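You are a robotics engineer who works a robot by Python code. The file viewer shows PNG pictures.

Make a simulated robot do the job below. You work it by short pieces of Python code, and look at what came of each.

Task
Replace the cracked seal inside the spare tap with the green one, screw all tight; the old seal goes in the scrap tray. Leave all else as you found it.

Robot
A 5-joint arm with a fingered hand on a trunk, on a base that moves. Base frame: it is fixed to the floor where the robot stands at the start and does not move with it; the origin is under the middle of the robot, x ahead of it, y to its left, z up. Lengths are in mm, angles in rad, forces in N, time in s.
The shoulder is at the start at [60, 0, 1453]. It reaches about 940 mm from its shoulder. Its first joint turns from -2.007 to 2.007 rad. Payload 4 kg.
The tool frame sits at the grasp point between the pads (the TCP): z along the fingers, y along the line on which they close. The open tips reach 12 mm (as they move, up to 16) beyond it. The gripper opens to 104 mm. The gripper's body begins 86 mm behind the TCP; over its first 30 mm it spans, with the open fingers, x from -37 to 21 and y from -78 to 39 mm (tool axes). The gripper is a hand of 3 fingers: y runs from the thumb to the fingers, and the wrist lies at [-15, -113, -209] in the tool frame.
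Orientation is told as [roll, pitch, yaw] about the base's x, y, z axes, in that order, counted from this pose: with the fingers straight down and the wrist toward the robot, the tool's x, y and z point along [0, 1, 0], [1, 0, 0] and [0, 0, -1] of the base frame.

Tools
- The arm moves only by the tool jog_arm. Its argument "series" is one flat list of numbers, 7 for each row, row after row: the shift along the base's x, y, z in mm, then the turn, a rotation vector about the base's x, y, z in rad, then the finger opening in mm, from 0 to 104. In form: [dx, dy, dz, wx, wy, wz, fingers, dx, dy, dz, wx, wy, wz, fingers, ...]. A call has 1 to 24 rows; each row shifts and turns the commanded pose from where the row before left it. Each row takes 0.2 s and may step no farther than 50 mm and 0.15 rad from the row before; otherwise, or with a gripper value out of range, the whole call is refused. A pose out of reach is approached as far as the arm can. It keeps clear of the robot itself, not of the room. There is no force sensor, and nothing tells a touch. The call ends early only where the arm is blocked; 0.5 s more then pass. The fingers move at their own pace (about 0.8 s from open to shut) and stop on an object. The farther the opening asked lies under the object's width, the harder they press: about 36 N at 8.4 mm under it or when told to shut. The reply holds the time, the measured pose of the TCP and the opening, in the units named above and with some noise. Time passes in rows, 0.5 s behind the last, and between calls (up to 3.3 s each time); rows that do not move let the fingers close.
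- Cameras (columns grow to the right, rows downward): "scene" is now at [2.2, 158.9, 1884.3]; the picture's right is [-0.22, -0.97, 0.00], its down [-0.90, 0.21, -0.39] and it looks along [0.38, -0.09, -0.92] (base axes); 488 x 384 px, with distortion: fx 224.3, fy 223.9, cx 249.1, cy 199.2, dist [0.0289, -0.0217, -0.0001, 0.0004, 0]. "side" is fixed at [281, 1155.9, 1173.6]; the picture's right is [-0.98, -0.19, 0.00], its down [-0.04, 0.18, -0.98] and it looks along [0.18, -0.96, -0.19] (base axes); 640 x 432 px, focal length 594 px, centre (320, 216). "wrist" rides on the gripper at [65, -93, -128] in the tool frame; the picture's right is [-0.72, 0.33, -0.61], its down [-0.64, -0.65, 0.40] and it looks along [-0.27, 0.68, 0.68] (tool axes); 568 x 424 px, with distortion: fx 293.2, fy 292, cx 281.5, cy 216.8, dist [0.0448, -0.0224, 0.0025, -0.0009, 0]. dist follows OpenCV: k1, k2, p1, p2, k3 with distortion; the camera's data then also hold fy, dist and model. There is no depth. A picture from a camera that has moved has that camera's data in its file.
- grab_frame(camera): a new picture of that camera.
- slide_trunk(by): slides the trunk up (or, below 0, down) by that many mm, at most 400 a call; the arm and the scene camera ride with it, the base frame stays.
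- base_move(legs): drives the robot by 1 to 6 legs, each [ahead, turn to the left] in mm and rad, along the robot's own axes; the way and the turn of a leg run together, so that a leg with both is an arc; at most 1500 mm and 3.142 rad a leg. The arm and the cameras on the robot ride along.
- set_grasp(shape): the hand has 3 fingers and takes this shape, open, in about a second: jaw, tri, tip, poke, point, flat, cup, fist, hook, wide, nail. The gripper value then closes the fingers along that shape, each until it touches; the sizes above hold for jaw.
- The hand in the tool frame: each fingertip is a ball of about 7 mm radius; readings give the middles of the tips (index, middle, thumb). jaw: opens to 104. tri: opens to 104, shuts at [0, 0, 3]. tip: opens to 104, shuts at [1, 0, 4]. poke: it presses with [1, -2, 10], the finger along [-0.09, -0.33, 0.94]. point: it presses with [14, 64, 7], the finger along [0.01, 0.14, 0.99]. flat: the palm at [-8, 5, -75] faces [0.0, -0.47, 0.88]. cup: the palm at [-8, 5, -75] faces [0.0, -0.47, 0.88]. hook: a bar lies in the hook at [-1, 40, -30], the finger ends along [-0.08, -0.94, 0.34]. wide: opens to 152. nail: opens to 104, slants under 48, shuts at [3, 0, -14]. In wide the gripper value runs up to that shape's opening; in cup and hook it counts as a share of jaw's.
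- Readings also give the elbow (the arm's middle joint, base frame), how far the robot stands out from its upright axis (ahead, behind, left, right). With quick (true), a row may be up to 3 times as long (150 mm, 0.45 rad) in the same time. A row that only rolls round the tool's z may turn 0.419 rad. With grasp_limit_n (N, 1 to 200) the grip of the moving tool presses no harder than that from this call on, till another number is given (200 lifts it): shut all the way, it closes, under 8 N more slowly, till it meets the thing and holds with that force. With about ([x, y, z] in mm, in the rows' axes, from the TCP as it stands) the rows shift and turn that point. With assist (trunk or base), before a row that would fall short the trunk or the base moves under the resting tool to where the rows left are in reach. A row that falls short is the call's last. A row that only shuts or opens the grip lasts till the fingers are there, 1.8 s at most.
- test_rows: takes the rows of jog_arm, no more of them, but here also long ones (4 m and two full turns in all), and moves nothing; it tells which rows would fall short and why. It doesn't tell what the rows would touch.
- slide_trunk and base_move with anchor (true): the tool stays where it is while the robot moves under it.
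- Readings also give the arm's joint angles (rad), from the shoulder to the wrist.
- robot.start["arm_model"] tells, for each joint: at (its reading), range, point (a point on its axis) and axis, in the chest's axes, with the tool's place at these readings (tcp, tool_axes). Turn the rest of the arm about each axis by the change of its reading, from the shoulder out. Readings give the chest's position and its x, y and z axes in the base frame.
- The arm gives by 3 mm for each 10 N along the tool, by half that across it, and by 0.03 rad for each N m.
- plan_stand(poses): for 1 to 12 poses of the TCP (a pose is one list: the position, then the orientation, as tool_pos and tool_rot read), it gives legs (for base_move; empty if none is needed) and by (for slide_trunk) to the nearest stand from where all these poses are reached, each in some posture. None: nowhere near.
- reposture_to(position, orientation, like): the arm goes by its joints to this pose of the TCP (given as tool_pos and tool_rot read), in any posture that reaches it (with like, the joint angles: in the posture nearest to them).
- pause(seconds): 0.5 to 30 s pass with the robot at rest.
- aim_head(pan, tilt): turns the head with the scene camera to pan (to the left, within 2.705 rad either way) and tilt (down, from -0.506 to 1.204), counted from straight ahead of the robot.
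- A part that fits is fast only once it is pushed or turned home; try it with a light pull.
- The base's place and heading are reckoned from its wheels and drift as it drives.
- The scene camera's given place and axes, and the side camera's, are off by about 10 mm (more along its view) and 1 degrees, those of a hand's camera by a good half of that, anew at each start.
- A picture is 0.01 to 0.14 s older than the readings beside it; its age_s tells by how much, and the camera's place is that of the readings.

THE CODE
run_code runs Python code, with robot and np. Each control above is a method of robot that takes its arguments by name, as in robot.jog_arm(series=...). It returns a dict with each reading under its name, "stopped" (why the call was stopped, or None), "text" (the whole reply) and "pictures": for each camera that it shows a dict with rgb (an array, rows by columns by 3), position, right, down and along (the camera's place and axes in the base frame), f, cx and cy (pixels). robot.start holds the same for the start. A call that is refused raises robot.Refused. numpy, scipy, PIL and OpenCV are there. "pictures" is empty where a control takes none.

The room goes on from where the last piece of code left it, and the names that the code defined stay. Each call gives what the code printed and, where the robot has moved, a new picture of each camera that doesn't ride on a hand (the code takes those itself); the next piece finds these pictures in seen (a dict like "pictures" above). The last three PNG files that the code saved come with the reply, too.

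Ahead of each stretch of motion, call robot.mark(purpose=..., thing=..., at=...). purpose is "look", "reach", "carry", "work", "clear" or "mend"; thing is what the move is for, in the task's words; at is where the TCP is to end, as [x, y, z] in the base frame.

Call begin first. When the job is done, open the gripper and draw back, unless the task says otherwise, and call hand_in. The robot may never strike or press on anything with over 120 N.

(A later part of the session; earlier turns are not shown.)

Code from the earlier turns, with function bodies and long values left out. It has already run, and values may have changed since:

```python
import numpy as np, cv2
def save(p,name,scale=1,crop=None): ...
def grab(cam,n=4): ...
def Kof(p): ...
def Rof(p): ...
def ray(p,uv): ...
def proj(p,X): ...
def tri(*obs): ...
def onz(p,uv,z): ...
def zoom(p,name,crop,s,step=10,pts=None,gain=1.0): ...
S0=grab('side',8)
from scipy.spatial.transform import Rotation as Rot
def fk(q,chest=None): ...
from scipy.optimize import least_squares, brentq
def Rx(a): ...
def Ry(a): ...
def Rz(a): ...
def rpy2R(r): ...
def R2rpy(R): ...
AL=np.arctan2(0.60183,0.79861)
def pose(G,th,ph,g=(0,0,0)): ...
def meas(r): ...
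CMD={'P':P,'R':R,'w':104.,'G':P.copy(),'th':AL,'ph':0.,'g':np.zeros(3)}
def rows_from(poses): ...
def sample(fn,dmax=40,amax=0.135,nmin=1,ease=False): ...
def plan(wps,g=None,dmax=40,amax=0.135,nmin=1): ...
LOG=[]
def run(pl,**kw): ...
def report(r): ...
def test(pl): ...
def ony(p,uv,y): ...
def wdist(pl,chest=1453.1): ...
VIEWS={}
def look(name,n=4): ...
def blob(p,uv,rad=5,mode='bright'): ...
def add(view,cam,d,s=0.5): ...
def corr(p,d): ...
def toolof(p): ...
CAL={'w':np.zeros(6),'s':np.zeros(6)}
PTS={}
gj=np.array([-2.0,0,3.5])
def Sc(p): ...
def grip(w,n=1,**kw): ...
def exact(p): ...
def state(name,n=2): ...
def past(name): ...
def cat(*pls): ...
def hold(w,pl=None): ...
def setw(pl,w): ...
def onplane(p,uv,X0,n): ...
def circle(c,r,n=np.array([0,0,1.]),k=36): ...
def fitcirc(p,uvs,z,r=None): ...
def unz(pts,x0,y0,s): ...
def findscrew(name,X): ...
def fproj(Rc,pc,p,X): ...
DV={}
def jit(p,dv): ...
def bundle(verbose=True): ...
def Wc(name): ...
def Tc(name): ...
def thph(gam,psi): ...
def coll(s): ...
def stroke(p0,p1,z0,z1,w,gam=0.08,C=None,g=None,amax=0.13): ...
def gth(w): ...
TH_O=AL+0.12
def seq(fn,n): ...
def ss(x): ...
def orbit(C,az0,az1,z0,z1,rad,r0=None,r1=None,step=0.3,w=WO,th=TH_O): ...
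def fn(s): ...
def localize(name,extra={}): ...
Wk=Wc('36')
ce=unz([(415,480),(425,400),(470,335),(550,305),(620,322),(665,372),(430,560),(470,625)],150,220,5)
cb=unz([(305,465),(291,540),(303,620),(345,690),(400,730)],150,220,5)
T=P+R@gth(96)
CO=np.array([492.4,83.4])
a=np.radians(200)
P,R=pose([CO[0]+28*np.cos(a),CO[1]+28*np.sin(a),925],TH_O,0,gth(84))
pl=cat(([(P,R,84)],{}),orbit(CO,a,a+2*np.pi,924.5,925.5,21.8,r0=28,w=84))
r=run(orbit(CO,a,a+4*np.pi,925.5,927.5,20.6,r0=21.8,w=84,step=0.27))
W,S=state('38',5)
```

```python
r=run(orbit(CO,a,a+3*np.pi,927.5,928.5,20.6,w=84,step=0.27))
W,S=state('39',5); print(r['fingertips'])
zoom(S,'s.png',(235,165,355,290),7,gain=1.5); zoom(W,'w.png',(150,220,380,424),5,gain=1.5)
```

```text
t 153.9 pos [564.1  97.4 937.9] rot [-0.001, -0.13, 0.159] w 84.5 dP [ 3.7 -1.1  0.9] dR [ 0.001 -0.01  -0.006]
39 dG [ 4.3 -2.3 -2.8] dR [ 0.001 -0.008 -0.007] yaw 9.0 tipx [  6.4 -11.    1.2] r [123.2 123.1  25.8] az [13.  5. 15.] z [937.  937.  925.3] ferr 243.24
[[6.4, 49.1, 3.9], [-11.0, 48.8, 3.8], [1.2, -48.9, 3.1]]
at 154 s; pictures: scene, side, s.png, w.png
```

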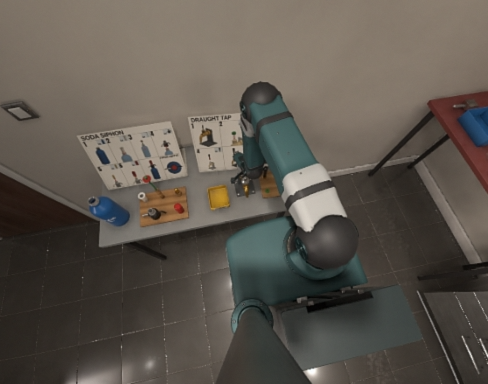

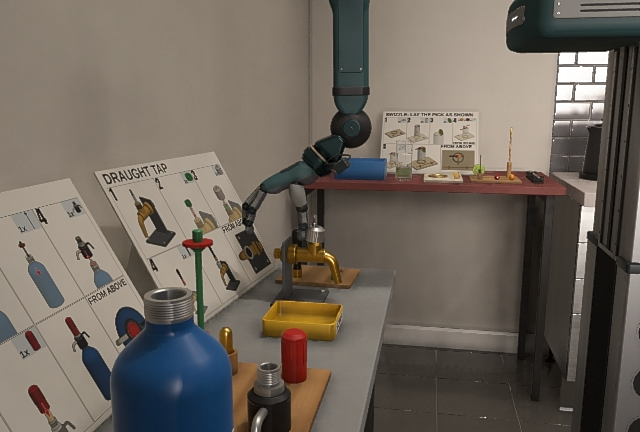

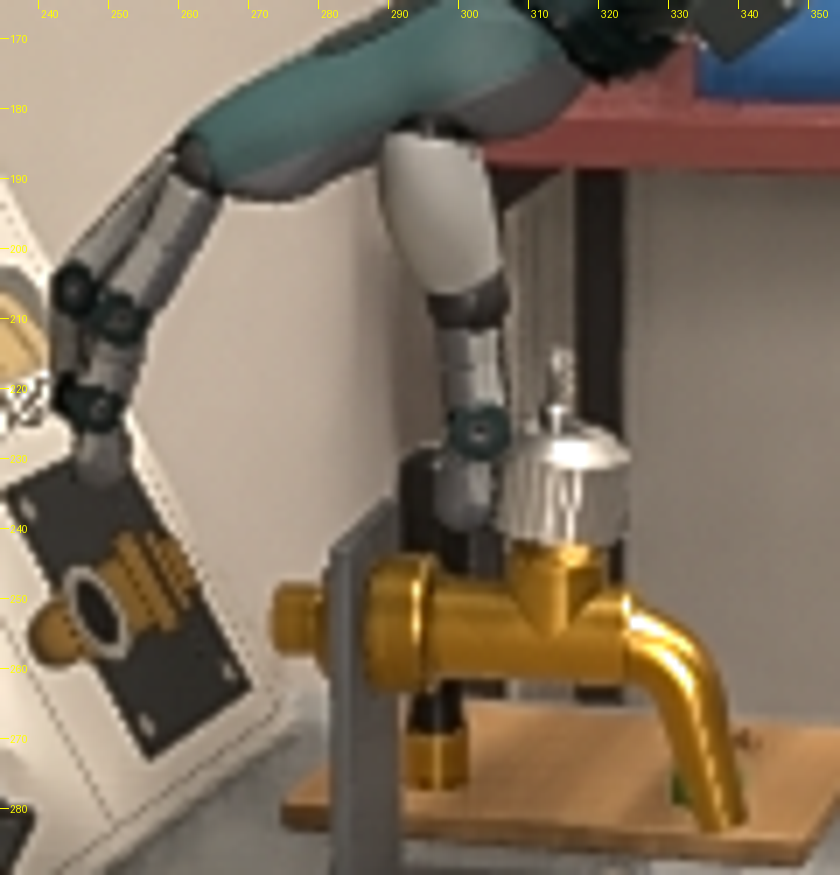

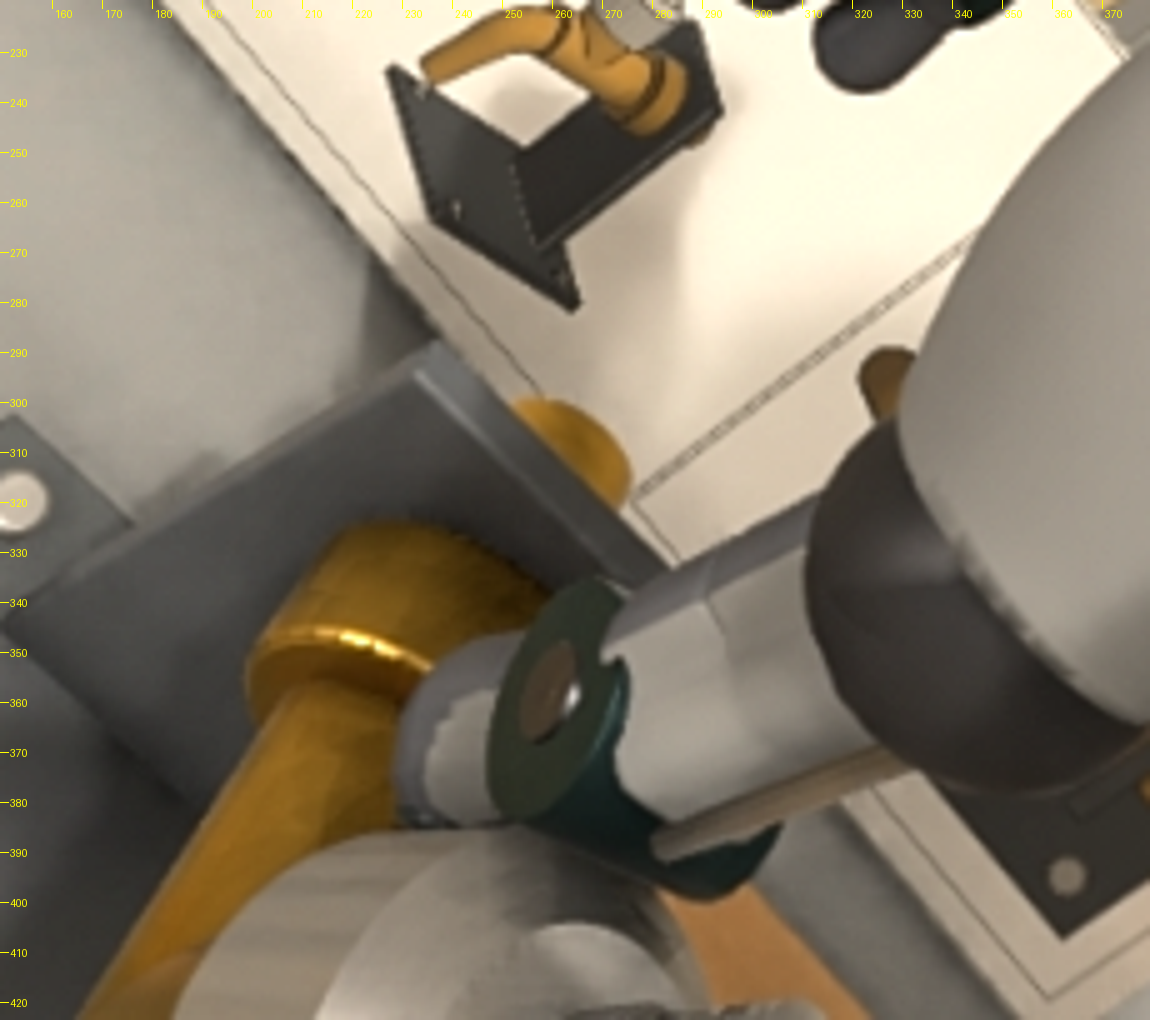

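```python
robot.mark(purpose='reach',thing='loose collar (to lift it off)',at=[492,85,934])
a1=np.radians(20)
def fn(s):
    az=a1+np.radians(169)*ss(s)**1.0 if False else a1+np.radians(169)*max(0,(s-0.1)/0.9)
    r=20.6+(31-20.6)*min(1,s/0.2)
    P,R=pose([CO[0]+r*np.cos(az),CO[1]+r*np.sin(az),928.5+3*s],TH_O,0,gth(84)); return P,R,84
p1=seq(fn,8)
CG=np.array([492.4,83.6]); Pe,Re=pose([CG[0],CG[1],930],AL,0,gj); te=Pe+Re@gth(50); ts=p1[-1][0]+p1[-1][1]@gth(84)
def fn2(s):
    w=84-34*s; P,R=pose(ts+(te-ts)*s+np.array([0,0,2*np.sin(np.pi*s)]),TH_O+(AL-TH_O)*s**2,0,gth(w)); return P,R,w
r=run((p1+seq(fn2,4),dict(th=AL,ph=0,g=gj)))
W,S=state('40',5); localize('40')
zoom(S,'s.png',(265,175,355,290),8,gain=1.5); zoom(W,'w.png',(150,200,380,404),5,gain=1.5)
```

```text
t 156.8 pos [490.8  83.  931.1] rot [-0.001, -0.002, 0.156] w 49.1 dP [-1.3 -2.6 -2.4] dR [-0.001 -0.002 -0.005]
40 dG [-0.8 -4.  -1.6] dR [-0.001 -0.001 -0.007] yaw 8.8 tipx [  6.2 -11.5  -0.1] r [30.7 34.6 30.6] az [  18.  -13. -169.] z [927.5 928.1 929.9] ferr 243.85
40 ['sFL', 'sFR', 'sBL'] res [ 0.2  0.1 -0.2 -0.5 -0.3  0.1] dv [ 0.8  1.4 -0.8] true-cmd [-0.  -2.6 -2.4] [-0.0005 -0.0016 -0.0068]
at 157 s; pictures: scene, side, s.png, w.png
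```

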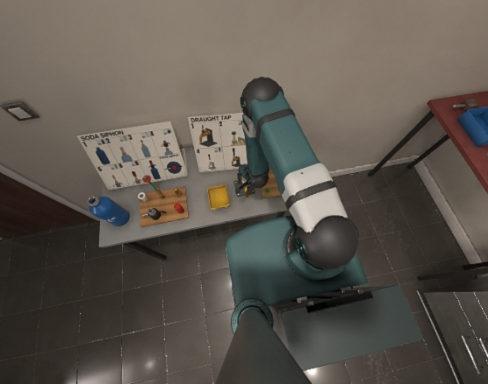

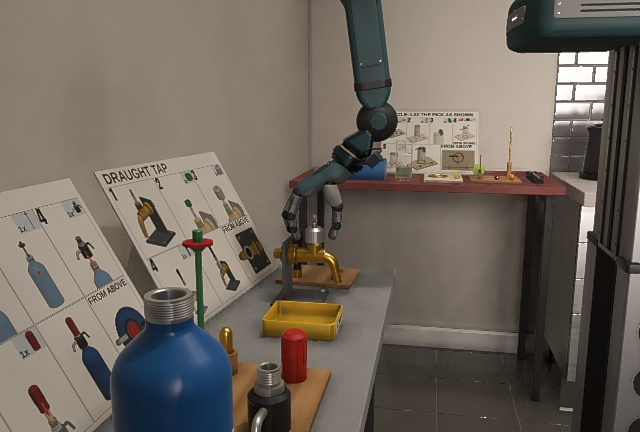

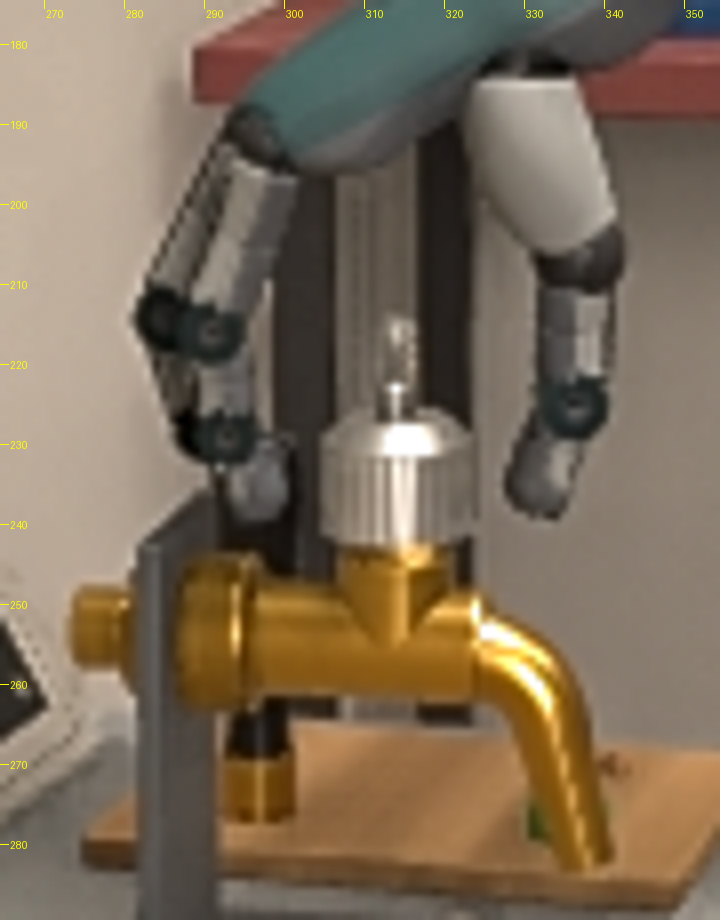

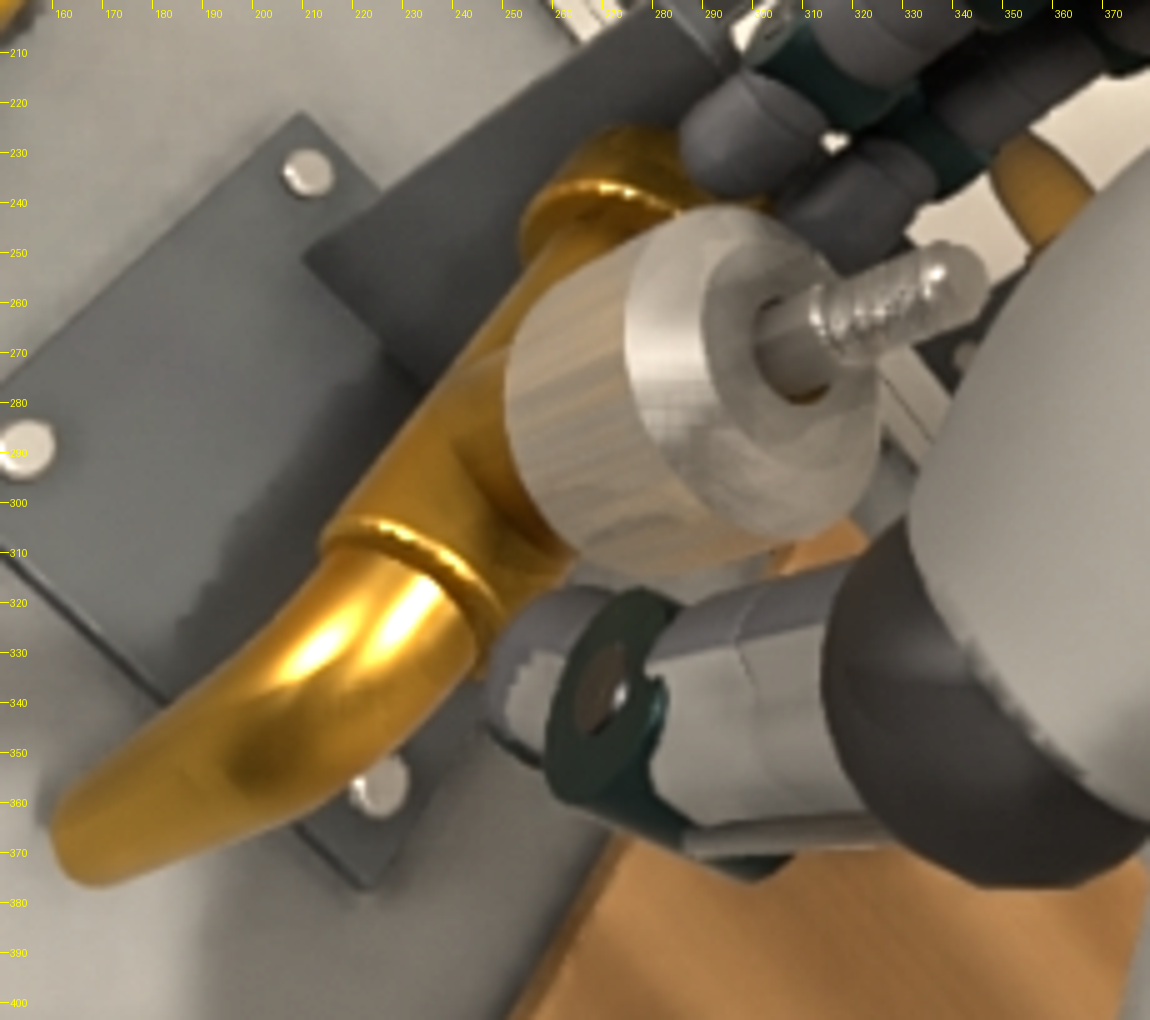

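```python
CG=np.array([492.0,85.0])
P,R=pose([CG[0],CG[1],931],AL,0,gj)
r=run(([(P,R,42),(P,R,0),(P,R,0)],{}),grasp_limit_n=12)
W,S=state('41',4); localize('41')
robot.mark(purpose='carry',thing='collar (to its pin on the board)',at=[465,-90,824])
r=run(plan([([CG[0],CG[1],945],AL,0.0,0)],dmax=4))
W,S=state('42',4); localize('42')
zoom(S,'s.png',(265,175,355,290),8,gain=1.5); zoom(W,'w.png',(150,200,380,404),5,gain=1.5)
```

```text
t 158.3 pos [492.6  84.4 932.4] rot [0.001, -0.002, 0.156] w 29.7 dP [ 0.9 -2.6 -2.1] dR [ 0.001 -0.002 -0.009]
41 dG [ 0.3 -1.8 -3.3] dR [-0.002 -0.002 -0.01 ] yaw 8.9 tipx [  5.9 -11.5   0. ] r [22.8 23.  23.5] az [  29.  -15. -176.] z [927.8 927.2 927.4] ferr 243.7
41 ['sFL', 'sBL'] res [ 0.2  0.1 -0.1 -0. ] dv [ 0.1 -0.4 -0. ] true-cmd [ 0.4 -2.2 -3.4] [-0.0021 -0.0015 -0.0096]
t 159.4 pos [490.8  84.2 945.3] rot [0.001, -0.002, 0.156] w 28.8 dP [-0.9 -2.8 -3.2] dR [ 0.001 -0.002 -0.009]
42 dG [-1.  -3.6 -4.5] dR [-0.002  0.    -0.01 ] yaw 8.9 tipx [  6.5 -11.4   0. ] r [20.2 21.  25. ] az [  29.  -22. -172.] z [940.4 939.5 940.3] ferr 237.69
42 ['sFL', 'sFR', 'sBL'] res [ 0.1 -0.1  0.1 -0.2 -0.2 -0.1] dv [1.2 0.7 0.3] true-cmd [ 0.2 -2.9 -4.3] [-0.0015 -0.0001 -0.0095]
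at 159 s; pictures: scene, side, s.png, w.png
```

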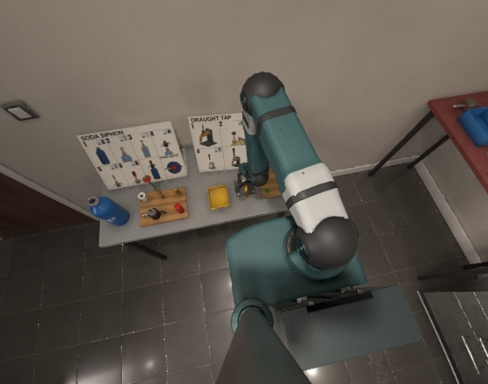

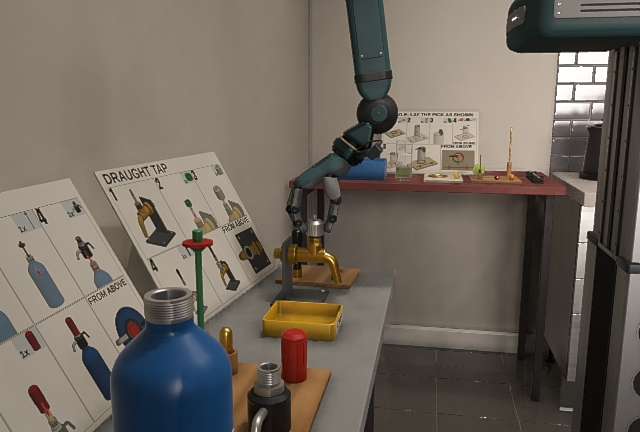

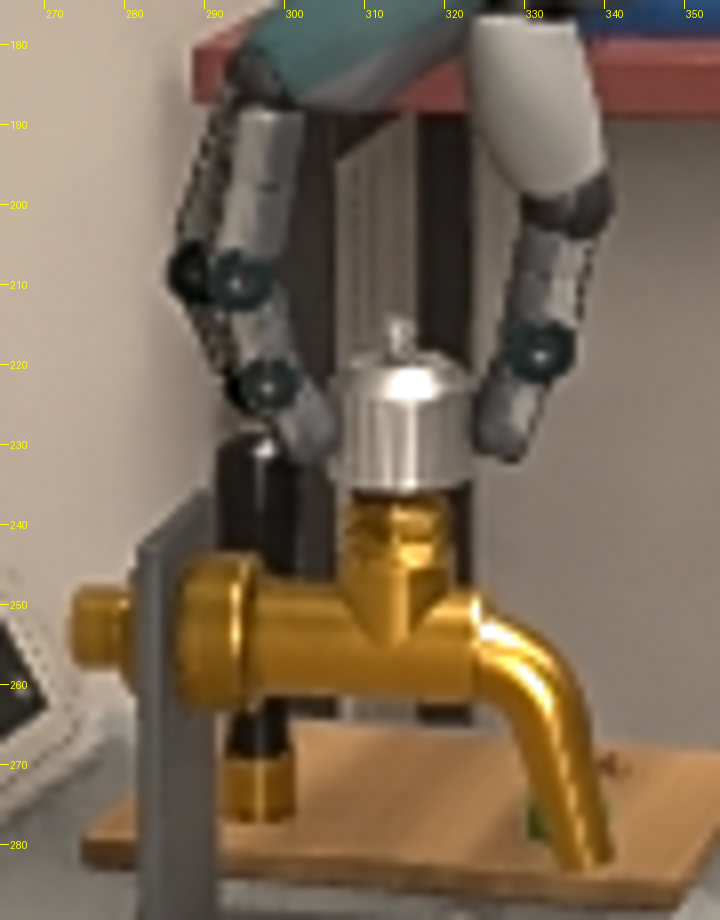

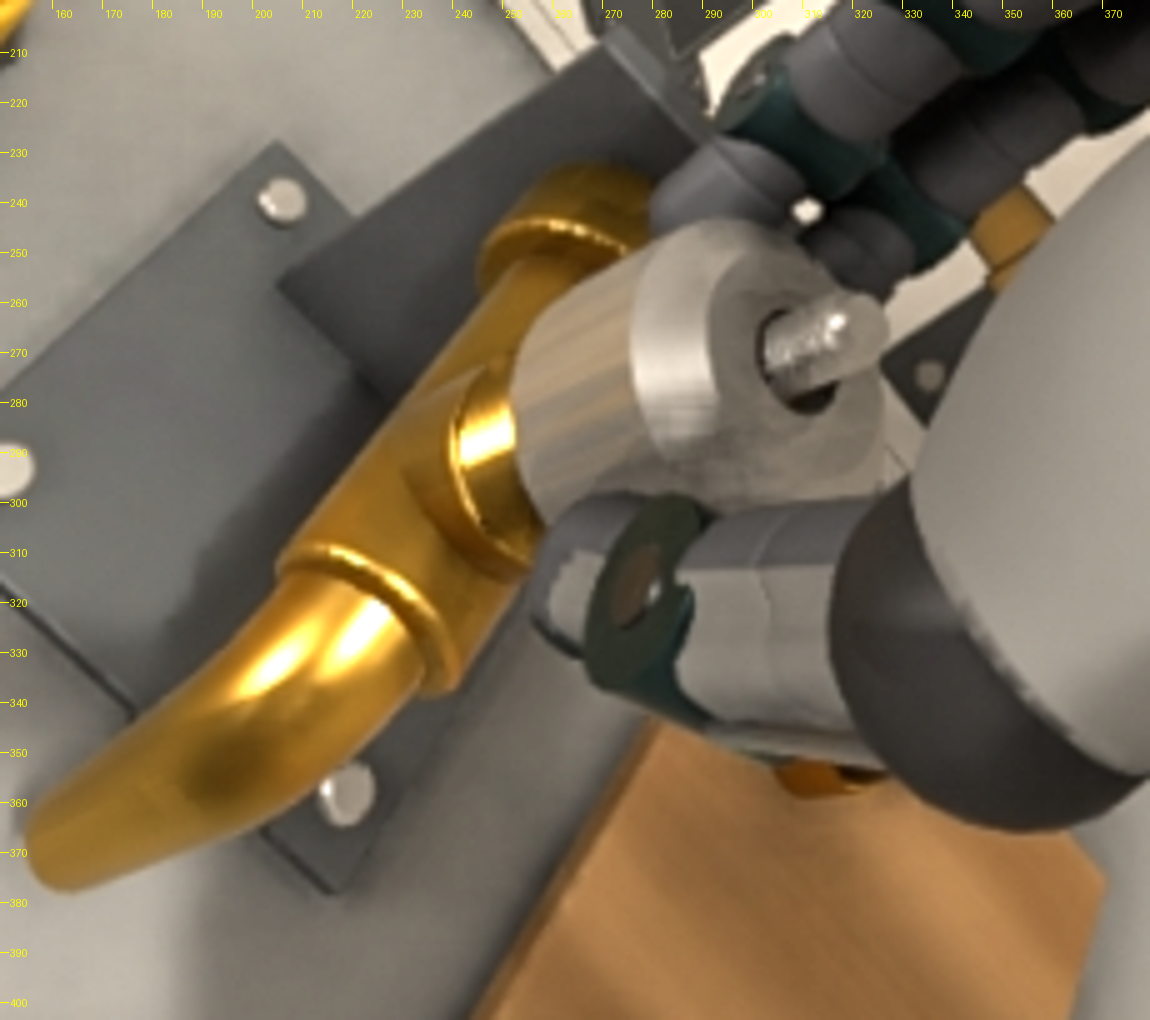

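```python
r=run(plan([([CG[0],CG[1],996],AL,0.0,0)],dmax=10)); print(r['text'])
W,S=state('43',6); localize('43')
zoom(S,'s.png',(285,180,345,260),13,gain=1.6); zoom(W,'w.png',(170,220,350,370),6,gain=1.5)
print([(round(l[1]['clock']),l[1]['chest position'],l[1]['robot x, y, heading']) for l in LOG[::6]])
```

```text
t 161.0 pos [491.2  86.  997.5] rot [0.002, -0.001, 0.158] w 28.8 dP [-0.5 -1.  -2. ] dR [ 0.002 -0.001 -0.007]
clock: 161.0
tool_pos: [491.2, 86.0, 997.5]
tool_rot: [0.002, -0.001, 0.158]
width: 28.8
shape: jaw
fingertips: [[6.5, 20.2, 3.5], [-11.4, 19.3, 4.5], [0.0, -23.7, 3.7]]
joint angles: [-0.161, 1.131, 0.0, 2.112, 0.0, -0.749, 0.003]
elbow: [382.6, 52.6, 1565.1]
joints allow a turn about the tool's z of: [0.0, 0.0]
trunk travel left (down, up): [-966.0, 24.0]
robot x, y, heading: [-0.9, 1.6, 0.0]
stands out: [550.0, 286.0, 326.0, 326.0]
chest position: [-0.6, -0.2, 1452.6]
chest axes: [[1.0, 0.0, 0.0], [0.0, 1.0, -0.0001], [0.0, 0.0001, 1.0]]
head pan, tilt: [-0.225, 1.173]
43 dG [-0.7 -2.  -2.2] dR [-0.001 -0.    -0.007] yaw 9.0 tipx [  6.5 -11.4   0. ] r [21.3 20.8 24.5] az [  33.  -18. -176.] z [993.8 992.9 993.6] ferr 235.92
43 ['sBL'] res [-0.1 -0. ] dv [-0.3  0.4 -0.2] true-cmd [-1.  -1.6 -2.3] [-0.0004  0.0001 -0.0072]
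[(3, [0.4, -0.4, 1453.1], [-0.9, 1.6, 0.0]), (16, [-0.4, 1.3, 1452.9], [-0.9, 1.6, 0.0]), (36, [0.9, 0.3, 1453.8], [-0.9, 1.6, 0.0]), (59, [0.8, 1.0, 1452.8], [-0.9, 1.6, 0.0]), (83, [0.1, 0.6, 1453.3], [-0.9, 1.6, 0.0]), (104, [0.2, -0.1, 1452.8], [-0.9, 1.6, 0.0]), (118, [0.4, -0.0, 1452.9], [-0.9, 1.6, 0.0]), (135, [0.0, -0.4, 1451.9], [-0.9, 1.6, 0.0]), (158, [-0.5, -0.2, 1452.6], [-0.9, 1.6, 0.0])]
at 161 s; pictures: scene, side, s.png, w.png
```

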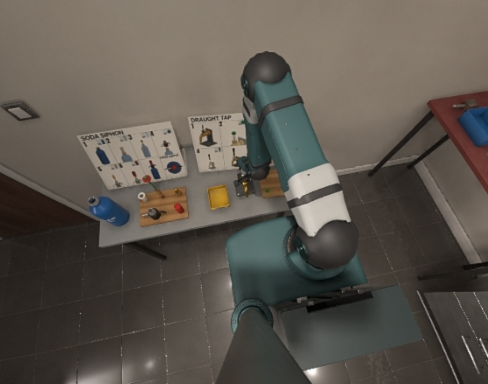

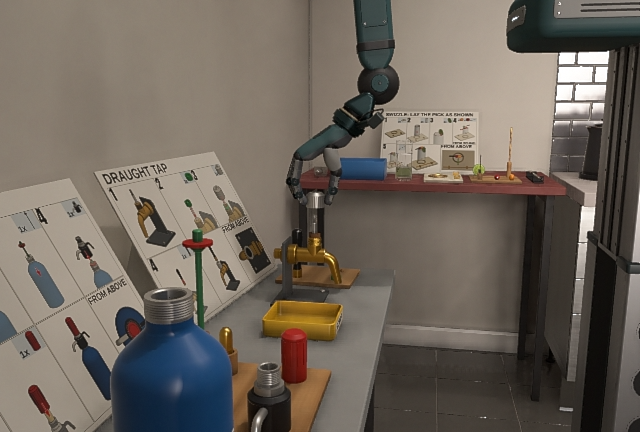

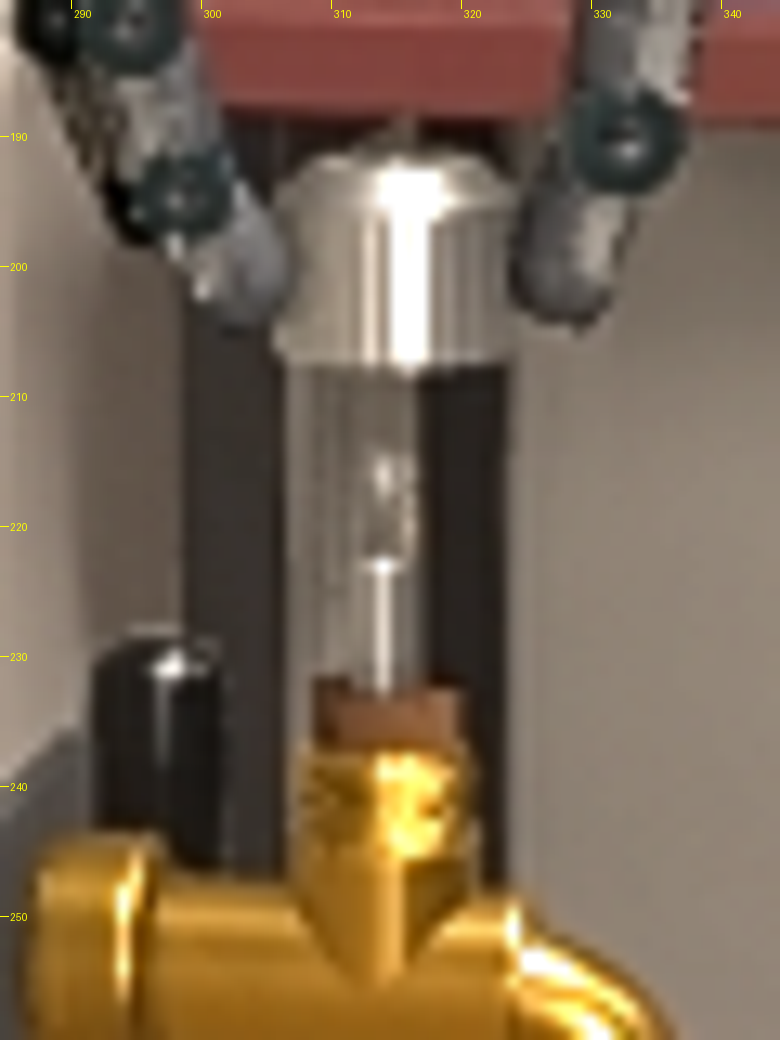

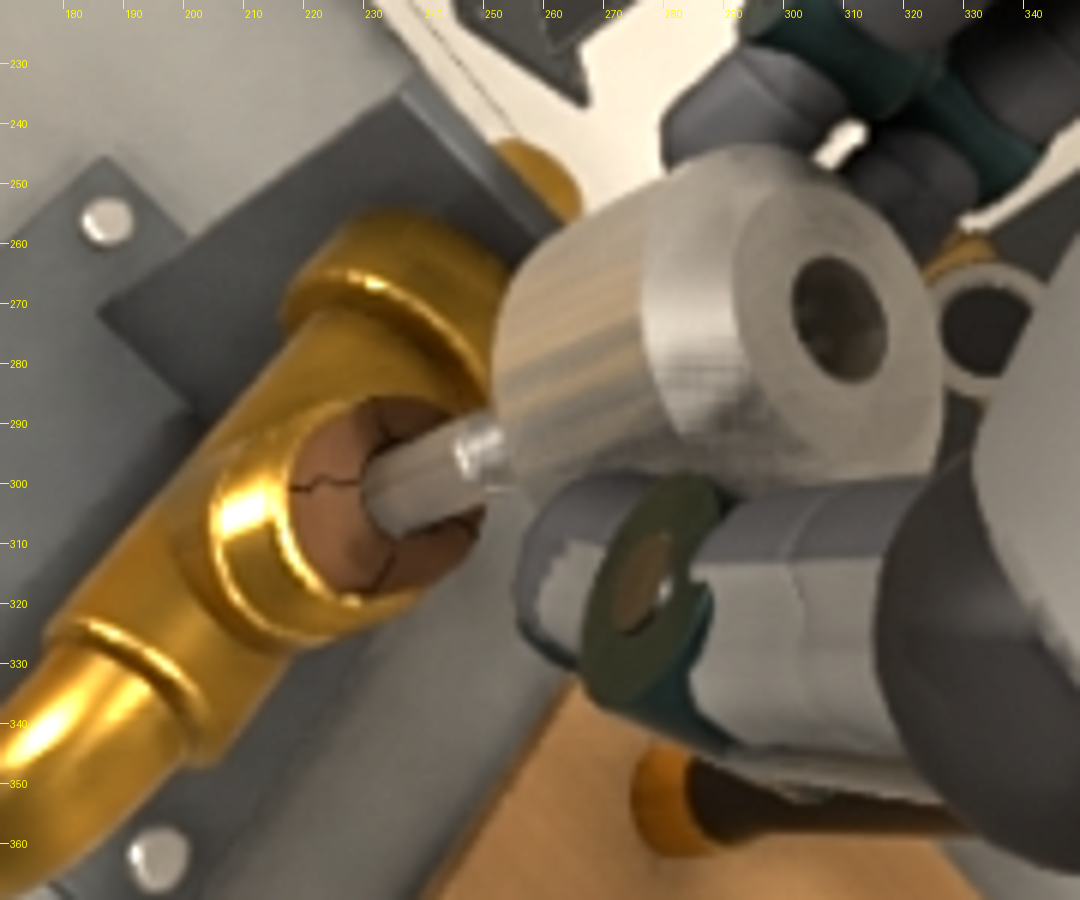

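```python
Wk=Wc('43'); Sk=Sc(VIEWS['43']['s'])
for n,uv in [('collar bot',(315,207.2)),('collar top',(315.3,191.6)),('seal top',(314.4,232.1)),('seal bot',(314.3,236.6))]: print(n,ony(Sk,uv,82.5))
P,R=Tc('43')
zt=ony(Sk,(315.3,191.6),82.5)[2]
h=onz(Wk,unz([(840,319)],170,220,6)[0],zt); cb=unz([(520,278),(497,325),(491,385),(500,440),(520,485)],170,220,6)
c=fitcirc(Wk,cb,981.5,17.5)[0]; print(h,c,P); CB=R.T@(np.r_[c,981.5]-P); print('CB',CB,'hole',R.T@(h-P))
PIN=PTS['pin'].copy()
pl=plan([([488,35,978],AL,0,0),([473,-50,915],AL,0,0),([PIN[0]+.5,PIN[1]+1.8,850],AL,0,0),([PIN[0]+.5,PIN[1]+1.8,818],AL,0,0)],g=CB,dmax=26)
print(wdist(pl))
r=run(pl)
W,S=look('44',5); Wk=Wc('44')
pts=proj(Wk,[PTS[n] for n in ['pin','seal','bFL','bFR','bBR','bBL']])
zoom(W,'w.png',(60,130,400,424),3,step=20,gain=1.4,pts=pts); zoom(S,'s.png',(300,230,375,295),11,gain=1.5)
```

```text
collar bot [490.2  82.5 981.7]
collar top [ 489.6   82.5 1011.1]
seal top [491.4  82.5 934.2]
seal bot [491.6  82.5 925.5]
[ 489.1   83.5 1011.1] [490.73577298  82.43282517] [490.66083874  85.35903002 997.18177289]
CB [-2.8953756  -0.38286229 15.68300059] hole [ -1.59699201  -1.83470457 -13.91735362]
[404, 403, 404, 410, 419, 429, 441, 455, 471, 489, 509]
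t 163.7 pos [465.1 -88.7 829.1] rot [-0.003, 0.005, -0.246] w 28.6 dP [-1.3 -3.  -4.6] dR [-0.002  0.006 -0.002]
at 164 s; pictures: scene, side, w.png, s.png
```

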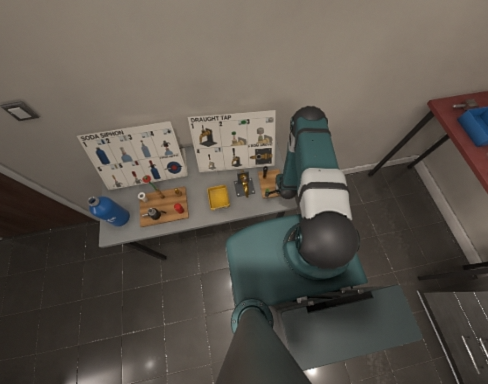

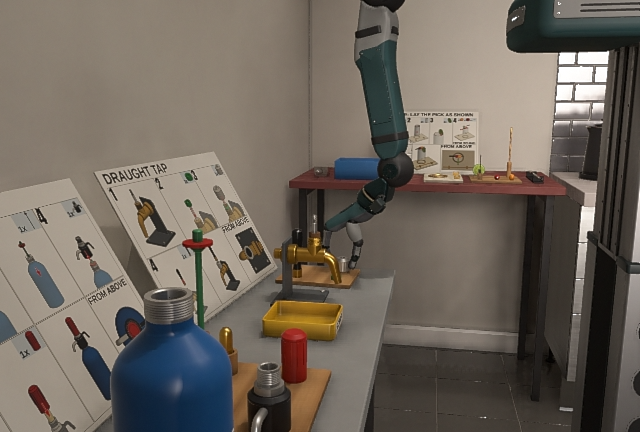

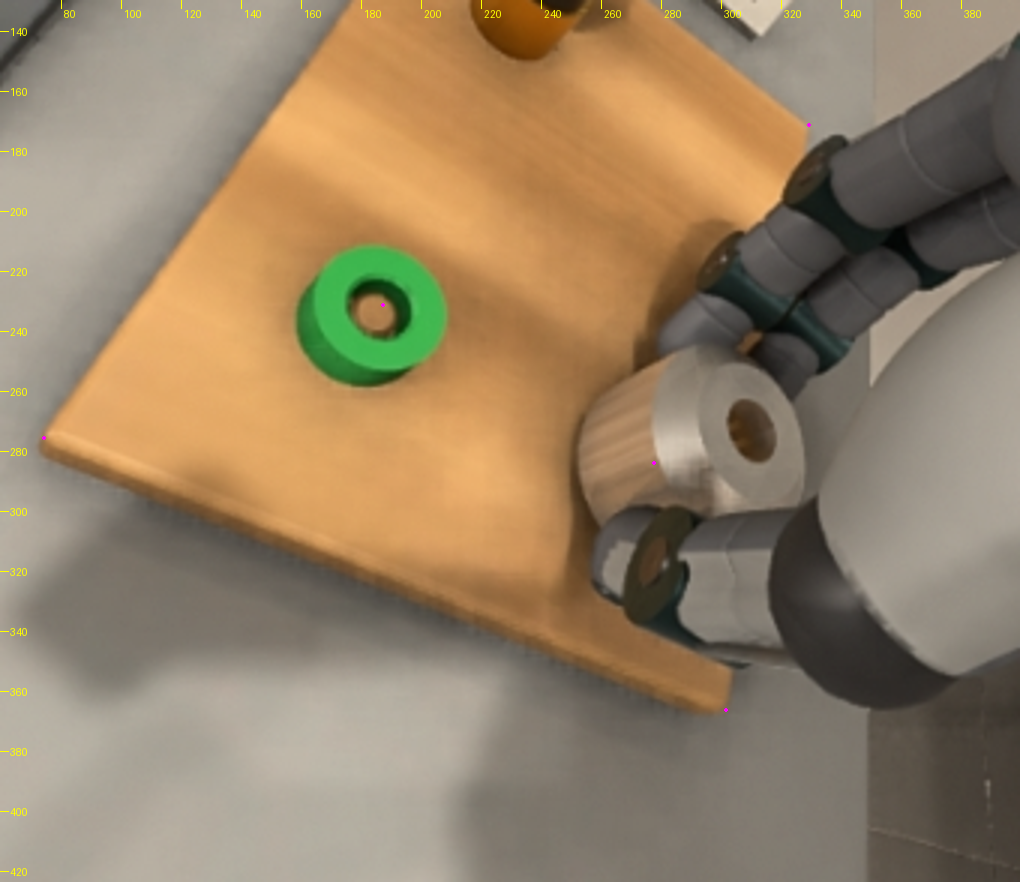

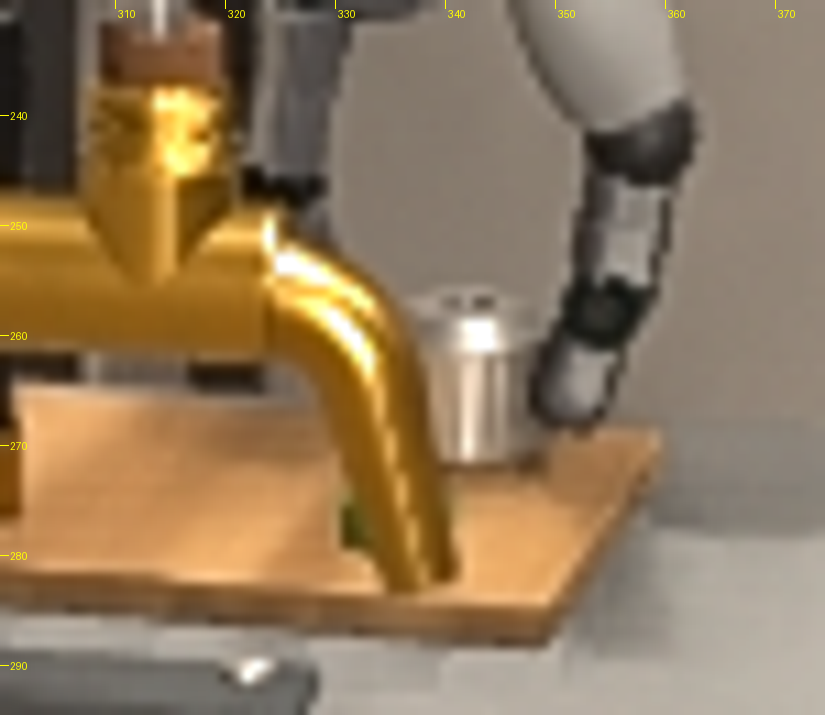

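```python
r=run(plan([([PIN[0]+1.0,PIN[1]+2.3,812.6],AL,0,0)],dmax=3))
W,S=look('45',6); COLB=dict(CMD)
zoom(W,'w.png',(140,195,230,275),12,gain=1.3); zoom(W,'w2.png',(40,100,350,400),3,step=20,gain=1.3); zoom(S,'s.png',(300,230,375,295),11,gain=1.5)
```

```text
t 164.5 pos [466.7 -87.2 824.8] rot [-0.003, 0.004, -0.246] w 27.7 dP [-0.2 -2.  -3.5] dR [-0.002  0.005 -0.003]
at 164 s; pictures: scene, side, w.png, w2.png, s.png
```

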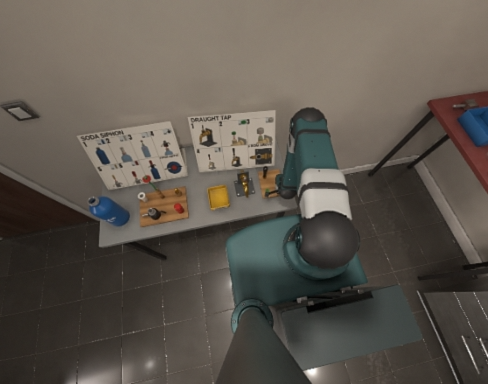

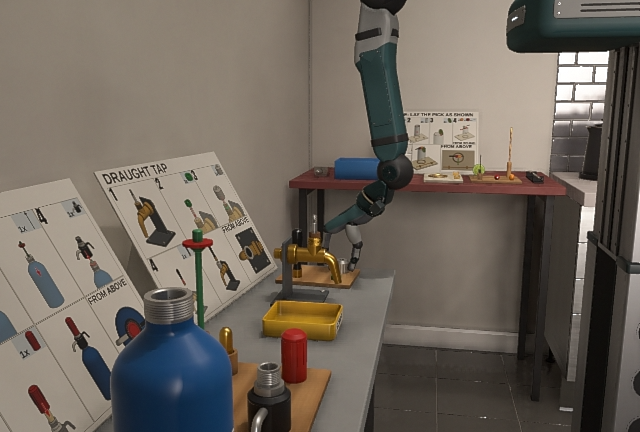

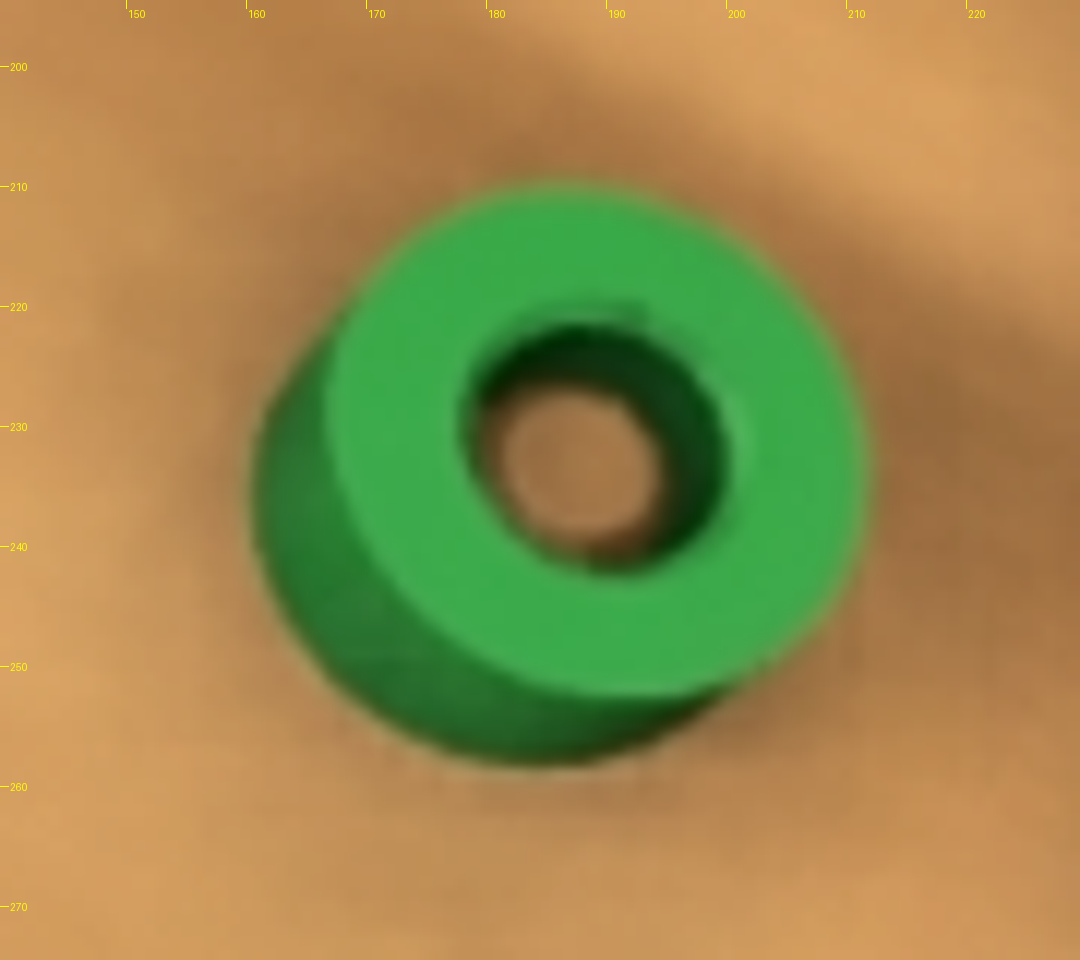

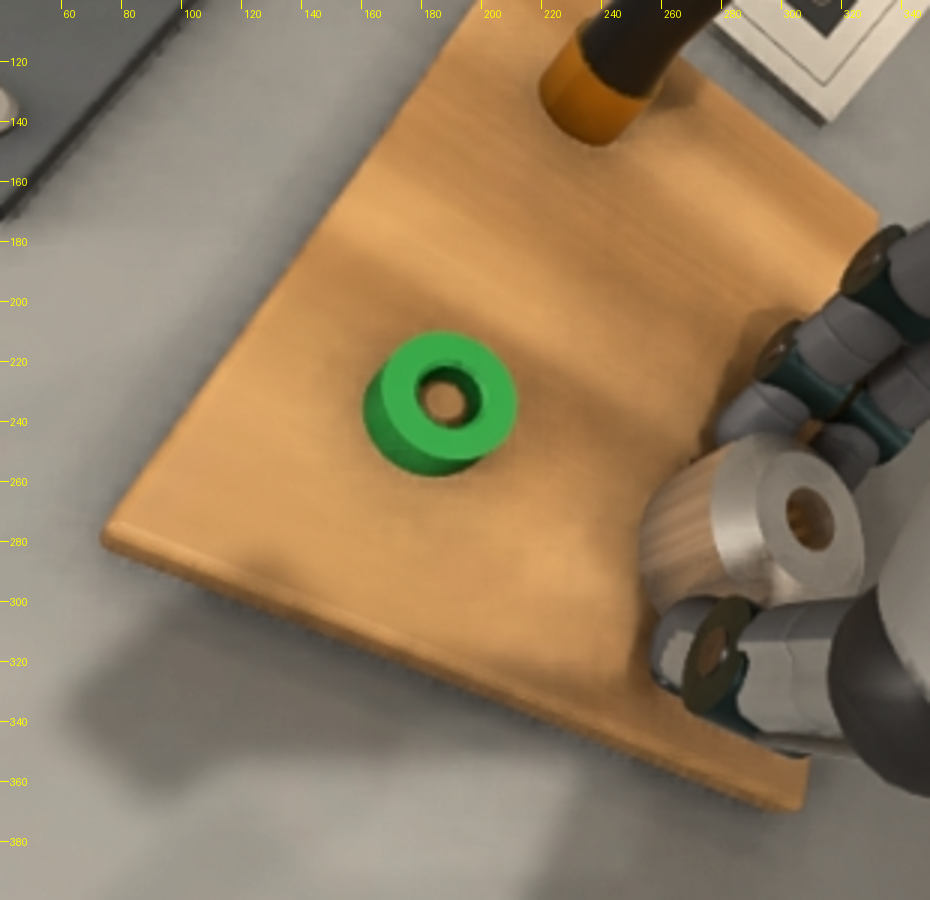

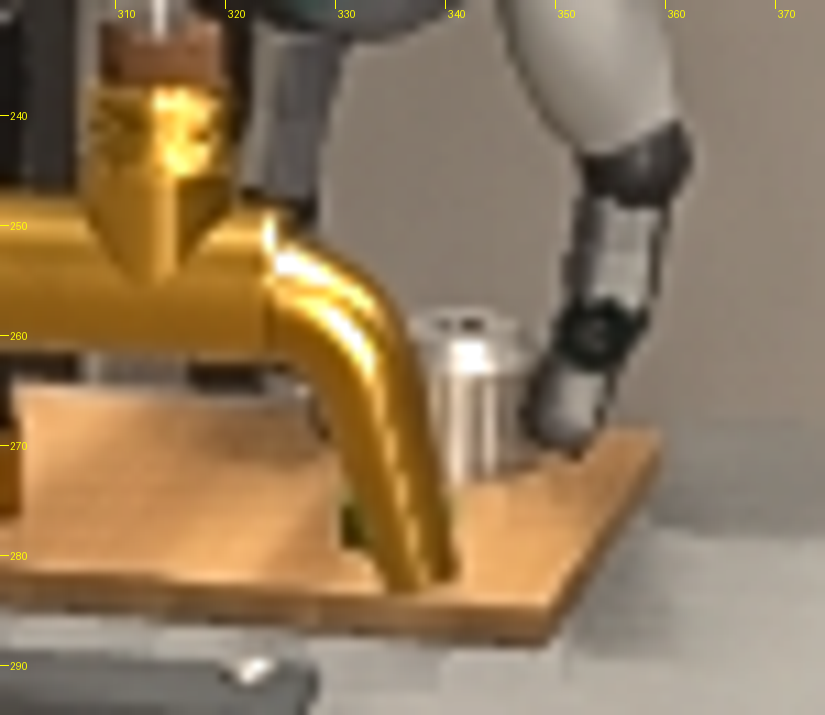

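```python
add('45','w',dict(seal=(189.2,231.2),bFL=(74.8,275.5),bBR=(332.3,171),cardBR=(315,140)),0.6)
for k in ['33','34','35','36','40','41','42','43']:
    got={n:findscrew(k,PTS[n]) for n in ['sFL','sFR','sBL','sBR']}; add(k,'w',{n:u for n,u in got.items() if u is not None},0.5)
add('36','w',dict(stem=unz([(815,385)],150,220,5)[0]),1.0);add('33','w',dict(stem=unz([(673,357)],180,170,5)[0]),0.7);add('40','w',dict(stem=unz([(955,283)],150,200,5)[0]),1.0);add('36','s',dict(stem=(314,214.3)),0.6)
bundle()
Wk=Wc('45')
top=unz([(325,400),(360,292),(450,208),(570,180),(700,215),(810,305),(870,450),(840,590),(735,680),(620,697),(480,660),(370,555)],140,195,12)
bot=unz([(270,400),(248,490),(275,605),(370,715),(530,768),(660,740)],140,195,12)
hole=unz([(460,410),(500,350),(590,323),(690,365),(731,460),(700,540),(620,575),(510,525)],140,195,12)
print('top',fitcirc(Wk,top,PTS['seal'][2]),'hole',fitcirc(Wk,hole,PTS['seal'][2]))
for z in (807,808,809,810,811): print(z,fitcirc(Wk,bot,z))
print('tray',[onz(Wc('1'),u,832) for u in [(85,174),(166,165),(179,248),(100,262)]], [onz(Wc('2'),u,832) for u in [(178,289),(258,302),(241,365),(160,356)]])
```

```text
cal w [-4.4902e+00 -5.3900e-02  9.8811e+00 -1.1100e-02 -1.3600e-02  7.2000e-03] [0.4051 0.379  0.6542 0.0013 0.0014 0.0021]
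cal s [-1.4902e+00 -2.5956e+00  1.7956e+00 -1.9000e-03  6.7000e-03 -7.0000e-04]
bBL [594.1  -9.2 807.7] [0.6 0.5 1.4]
bBR [ 585.8 -127.6  809.6] [0.8 0.8 1.2]
bFL [435.5   1.  807.8] [0.5 0.4 1.1]
bFR [ 427.7 -117.5  809.3] [0.8 1.1 2. ]
cardBL [659.9 307.9 804.1] [1.7 2.2 4.4]
cardBR [ 614.8 -108.6  805.5] [0.8 0.7 1.1]
cs1 [637.2 -16.1 829.5] [0.8 0.5 1.7]
cs2 [630.8 -83.  827.7] [0.8 0.8 1.9]
htop [ 492.2   83.  1049.6] [0.4 0.5 1. ]
pBL [567.8 132.1 802. ] [0.9 0.8 4.4]
pFL [472.7 132.5 803. ] [0.7 0.6 1.7]
pFR [472.4  33.  804.7] [0.4 0.4 3.3]
pegtop [552.9 -36.  821. ] [0.5 0.6 1.3]
pin [464.7 -90.7 813.8] [0.6 0.9 1.7]
sBL [556.  122.7 808.1] [0.4 0.3 0.9]
sBR [555.9  42.1 808. ] [0.3 0.3 1. ]
sFL [483.9 122.7 807.9] [0.3 0.3 0.9]
sFR [483.7  42.6 807.4] [0.2 0.2 0.9]
seal [468.2 -30.7 817.7] [0.4 0.4 1. ]
stem [492.2  81.9 966.8] [0.9 0.7 1.1]
[('0', 's', 'htop', array([-0.1, -1.5])), ('1', 'w', 1, array([ 0.5, -1. ])), ('2', 'w', 2, array([0.5, 1.4])), ('3', 'w', 1, array([0.9, 1.7])), ('3', 's', 0, array([-2.3, -0.6]))]
top (array([468.66061088, -31.13932793,  11.08283323]), np.float64(0.12996381168052196)) hole (array([468.00128212, -30.89362233,   5.41061929]), np.float64(0.20568903934795113))
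807 (array([469.44060984, -31.44255982,  11.10805799]), np.float64(0.028479135594865923))
808 (array([468.91924766, -31.231454  ,  11.02708694]), np.float64(0.028271539840979187))
809 (array([468.39788547, -31.02034819,  10.9461159 ]), np.float64(0.028063944126609286))
810 (array([467.87652329, -30.80924237,  10.86514485]), np.float64(0.027856348396683828))
811 (array([467.3551611 , -30.59813655,  10.7841738 ]), np.float64(0.027648752676316946))
tray [array([538.6, 273.7, 832. ]), array([539.9, 178.4, 832. ]), array([425.8, 179.5, 832. ]), array([425.7, 274.5, 832. ])] [array([543. , 180.2, 832. ]), array([427.8, 178.3, 832. ]), array([426.4, 273.8, 832. ]), array([540.8, 273.6, 832. ])]
at 164 s; pictures: none, as the robot has not moved
```

```python
P,R=Tc('45'); COL=P+R@CB; print('collar at',COL)
CMD['P']=CMD['P']+np.array([-0.3,-2.2,-3.2])
Sk=Sc(S0)
for n,uv in [('seal top',(314.4,232.1)),('seal bot',(314.3,236.6)),('stem top',(314,214.3))]: print(n,ony(Sk,uv,82.5))
AX=np.array([492.1,82.5])
robot.mark(purpose='clear',thing='collar on the board',at=[467,-85,870])
G=CMD['P']+CMD['R']@gj
r=run(cat(hold(48),setw(plan([([G[0],G[1],862],AL,0,48)],g=gj,dmax=22),48)))
robot.mark(purpose='reach',thing='cracked old seal',at=[492,84,935])
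pl=plan([([472,-50,930],AL,0,46),([486,30,984],AL,0,44),([AX[0],AX[1],982],AL,0,42),([AX[0],AX[1],955],AL,0,40),([AX[0],AX[1],931.5],AL,0,38)],g=gj,dmax=27)
print(np.array([p+r@gj for p,r,w in pl[0]]).round())
r=run(pl)
W,S=state('46',5); localize('46')
zoom(S,'s.png',(280,195,350,265),12,gain=1.5); zoom(W,'w.png',(170,200,360,370),6,gain=1.5)
```

```text
collar at [464.64242009 -90.70113045 809.58615419]
seal top [491.3  82.5 933.7]
seal bot [491.5  82.5 925. ]
stem top [492.1  82.5 967.8]
t 166.3 pos [467.  -88.6 866.7] rot [0.0, 0.002, -0.247] w 46.3 dP [ 0.4 -1.2  1.2] dR [0.    0.002 0.001]
[[467. -79. 886.]
 [469. -67. 908.]
 [472. -51. 928.]
 [475. -34. 947.]
 [478. -15. 964.]
 [482.   6. 978.]
 [486.  31. 984.]
 [489.  56. 984.]
 [492.  82. 982.]
 [492.  82. 957.]
 [492.  82. 932.]]
t 169.0 pos [490.6  83.2 935.4] rot [0.001, -0.001, 0.157] w 37.3 dP [-1.2 -1.3  0.4] dR [ 0.001 -0.001 -0.002]
46 dG [-1.2 -0.2  1.5] dR [-0.    -0.    -0.003] yaw 8.9 tipx [  5.8 -11.6   0.6] r [26.4 27.5 28.2] az [  26.  -11. -176.] z [933.1 932.5 934.2] ferr 235.64
46 ['sFL', 'sBL'] res [ 0.  -0.3 -0.1  0.2] dv [ 0.3  0.6 -0.2] true-cmd [-0.9  0.5  1.3] [ 0.0001 -0.0005 -0.0035]
at 169 s; pictures: scene, side, s.png, w.png
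```

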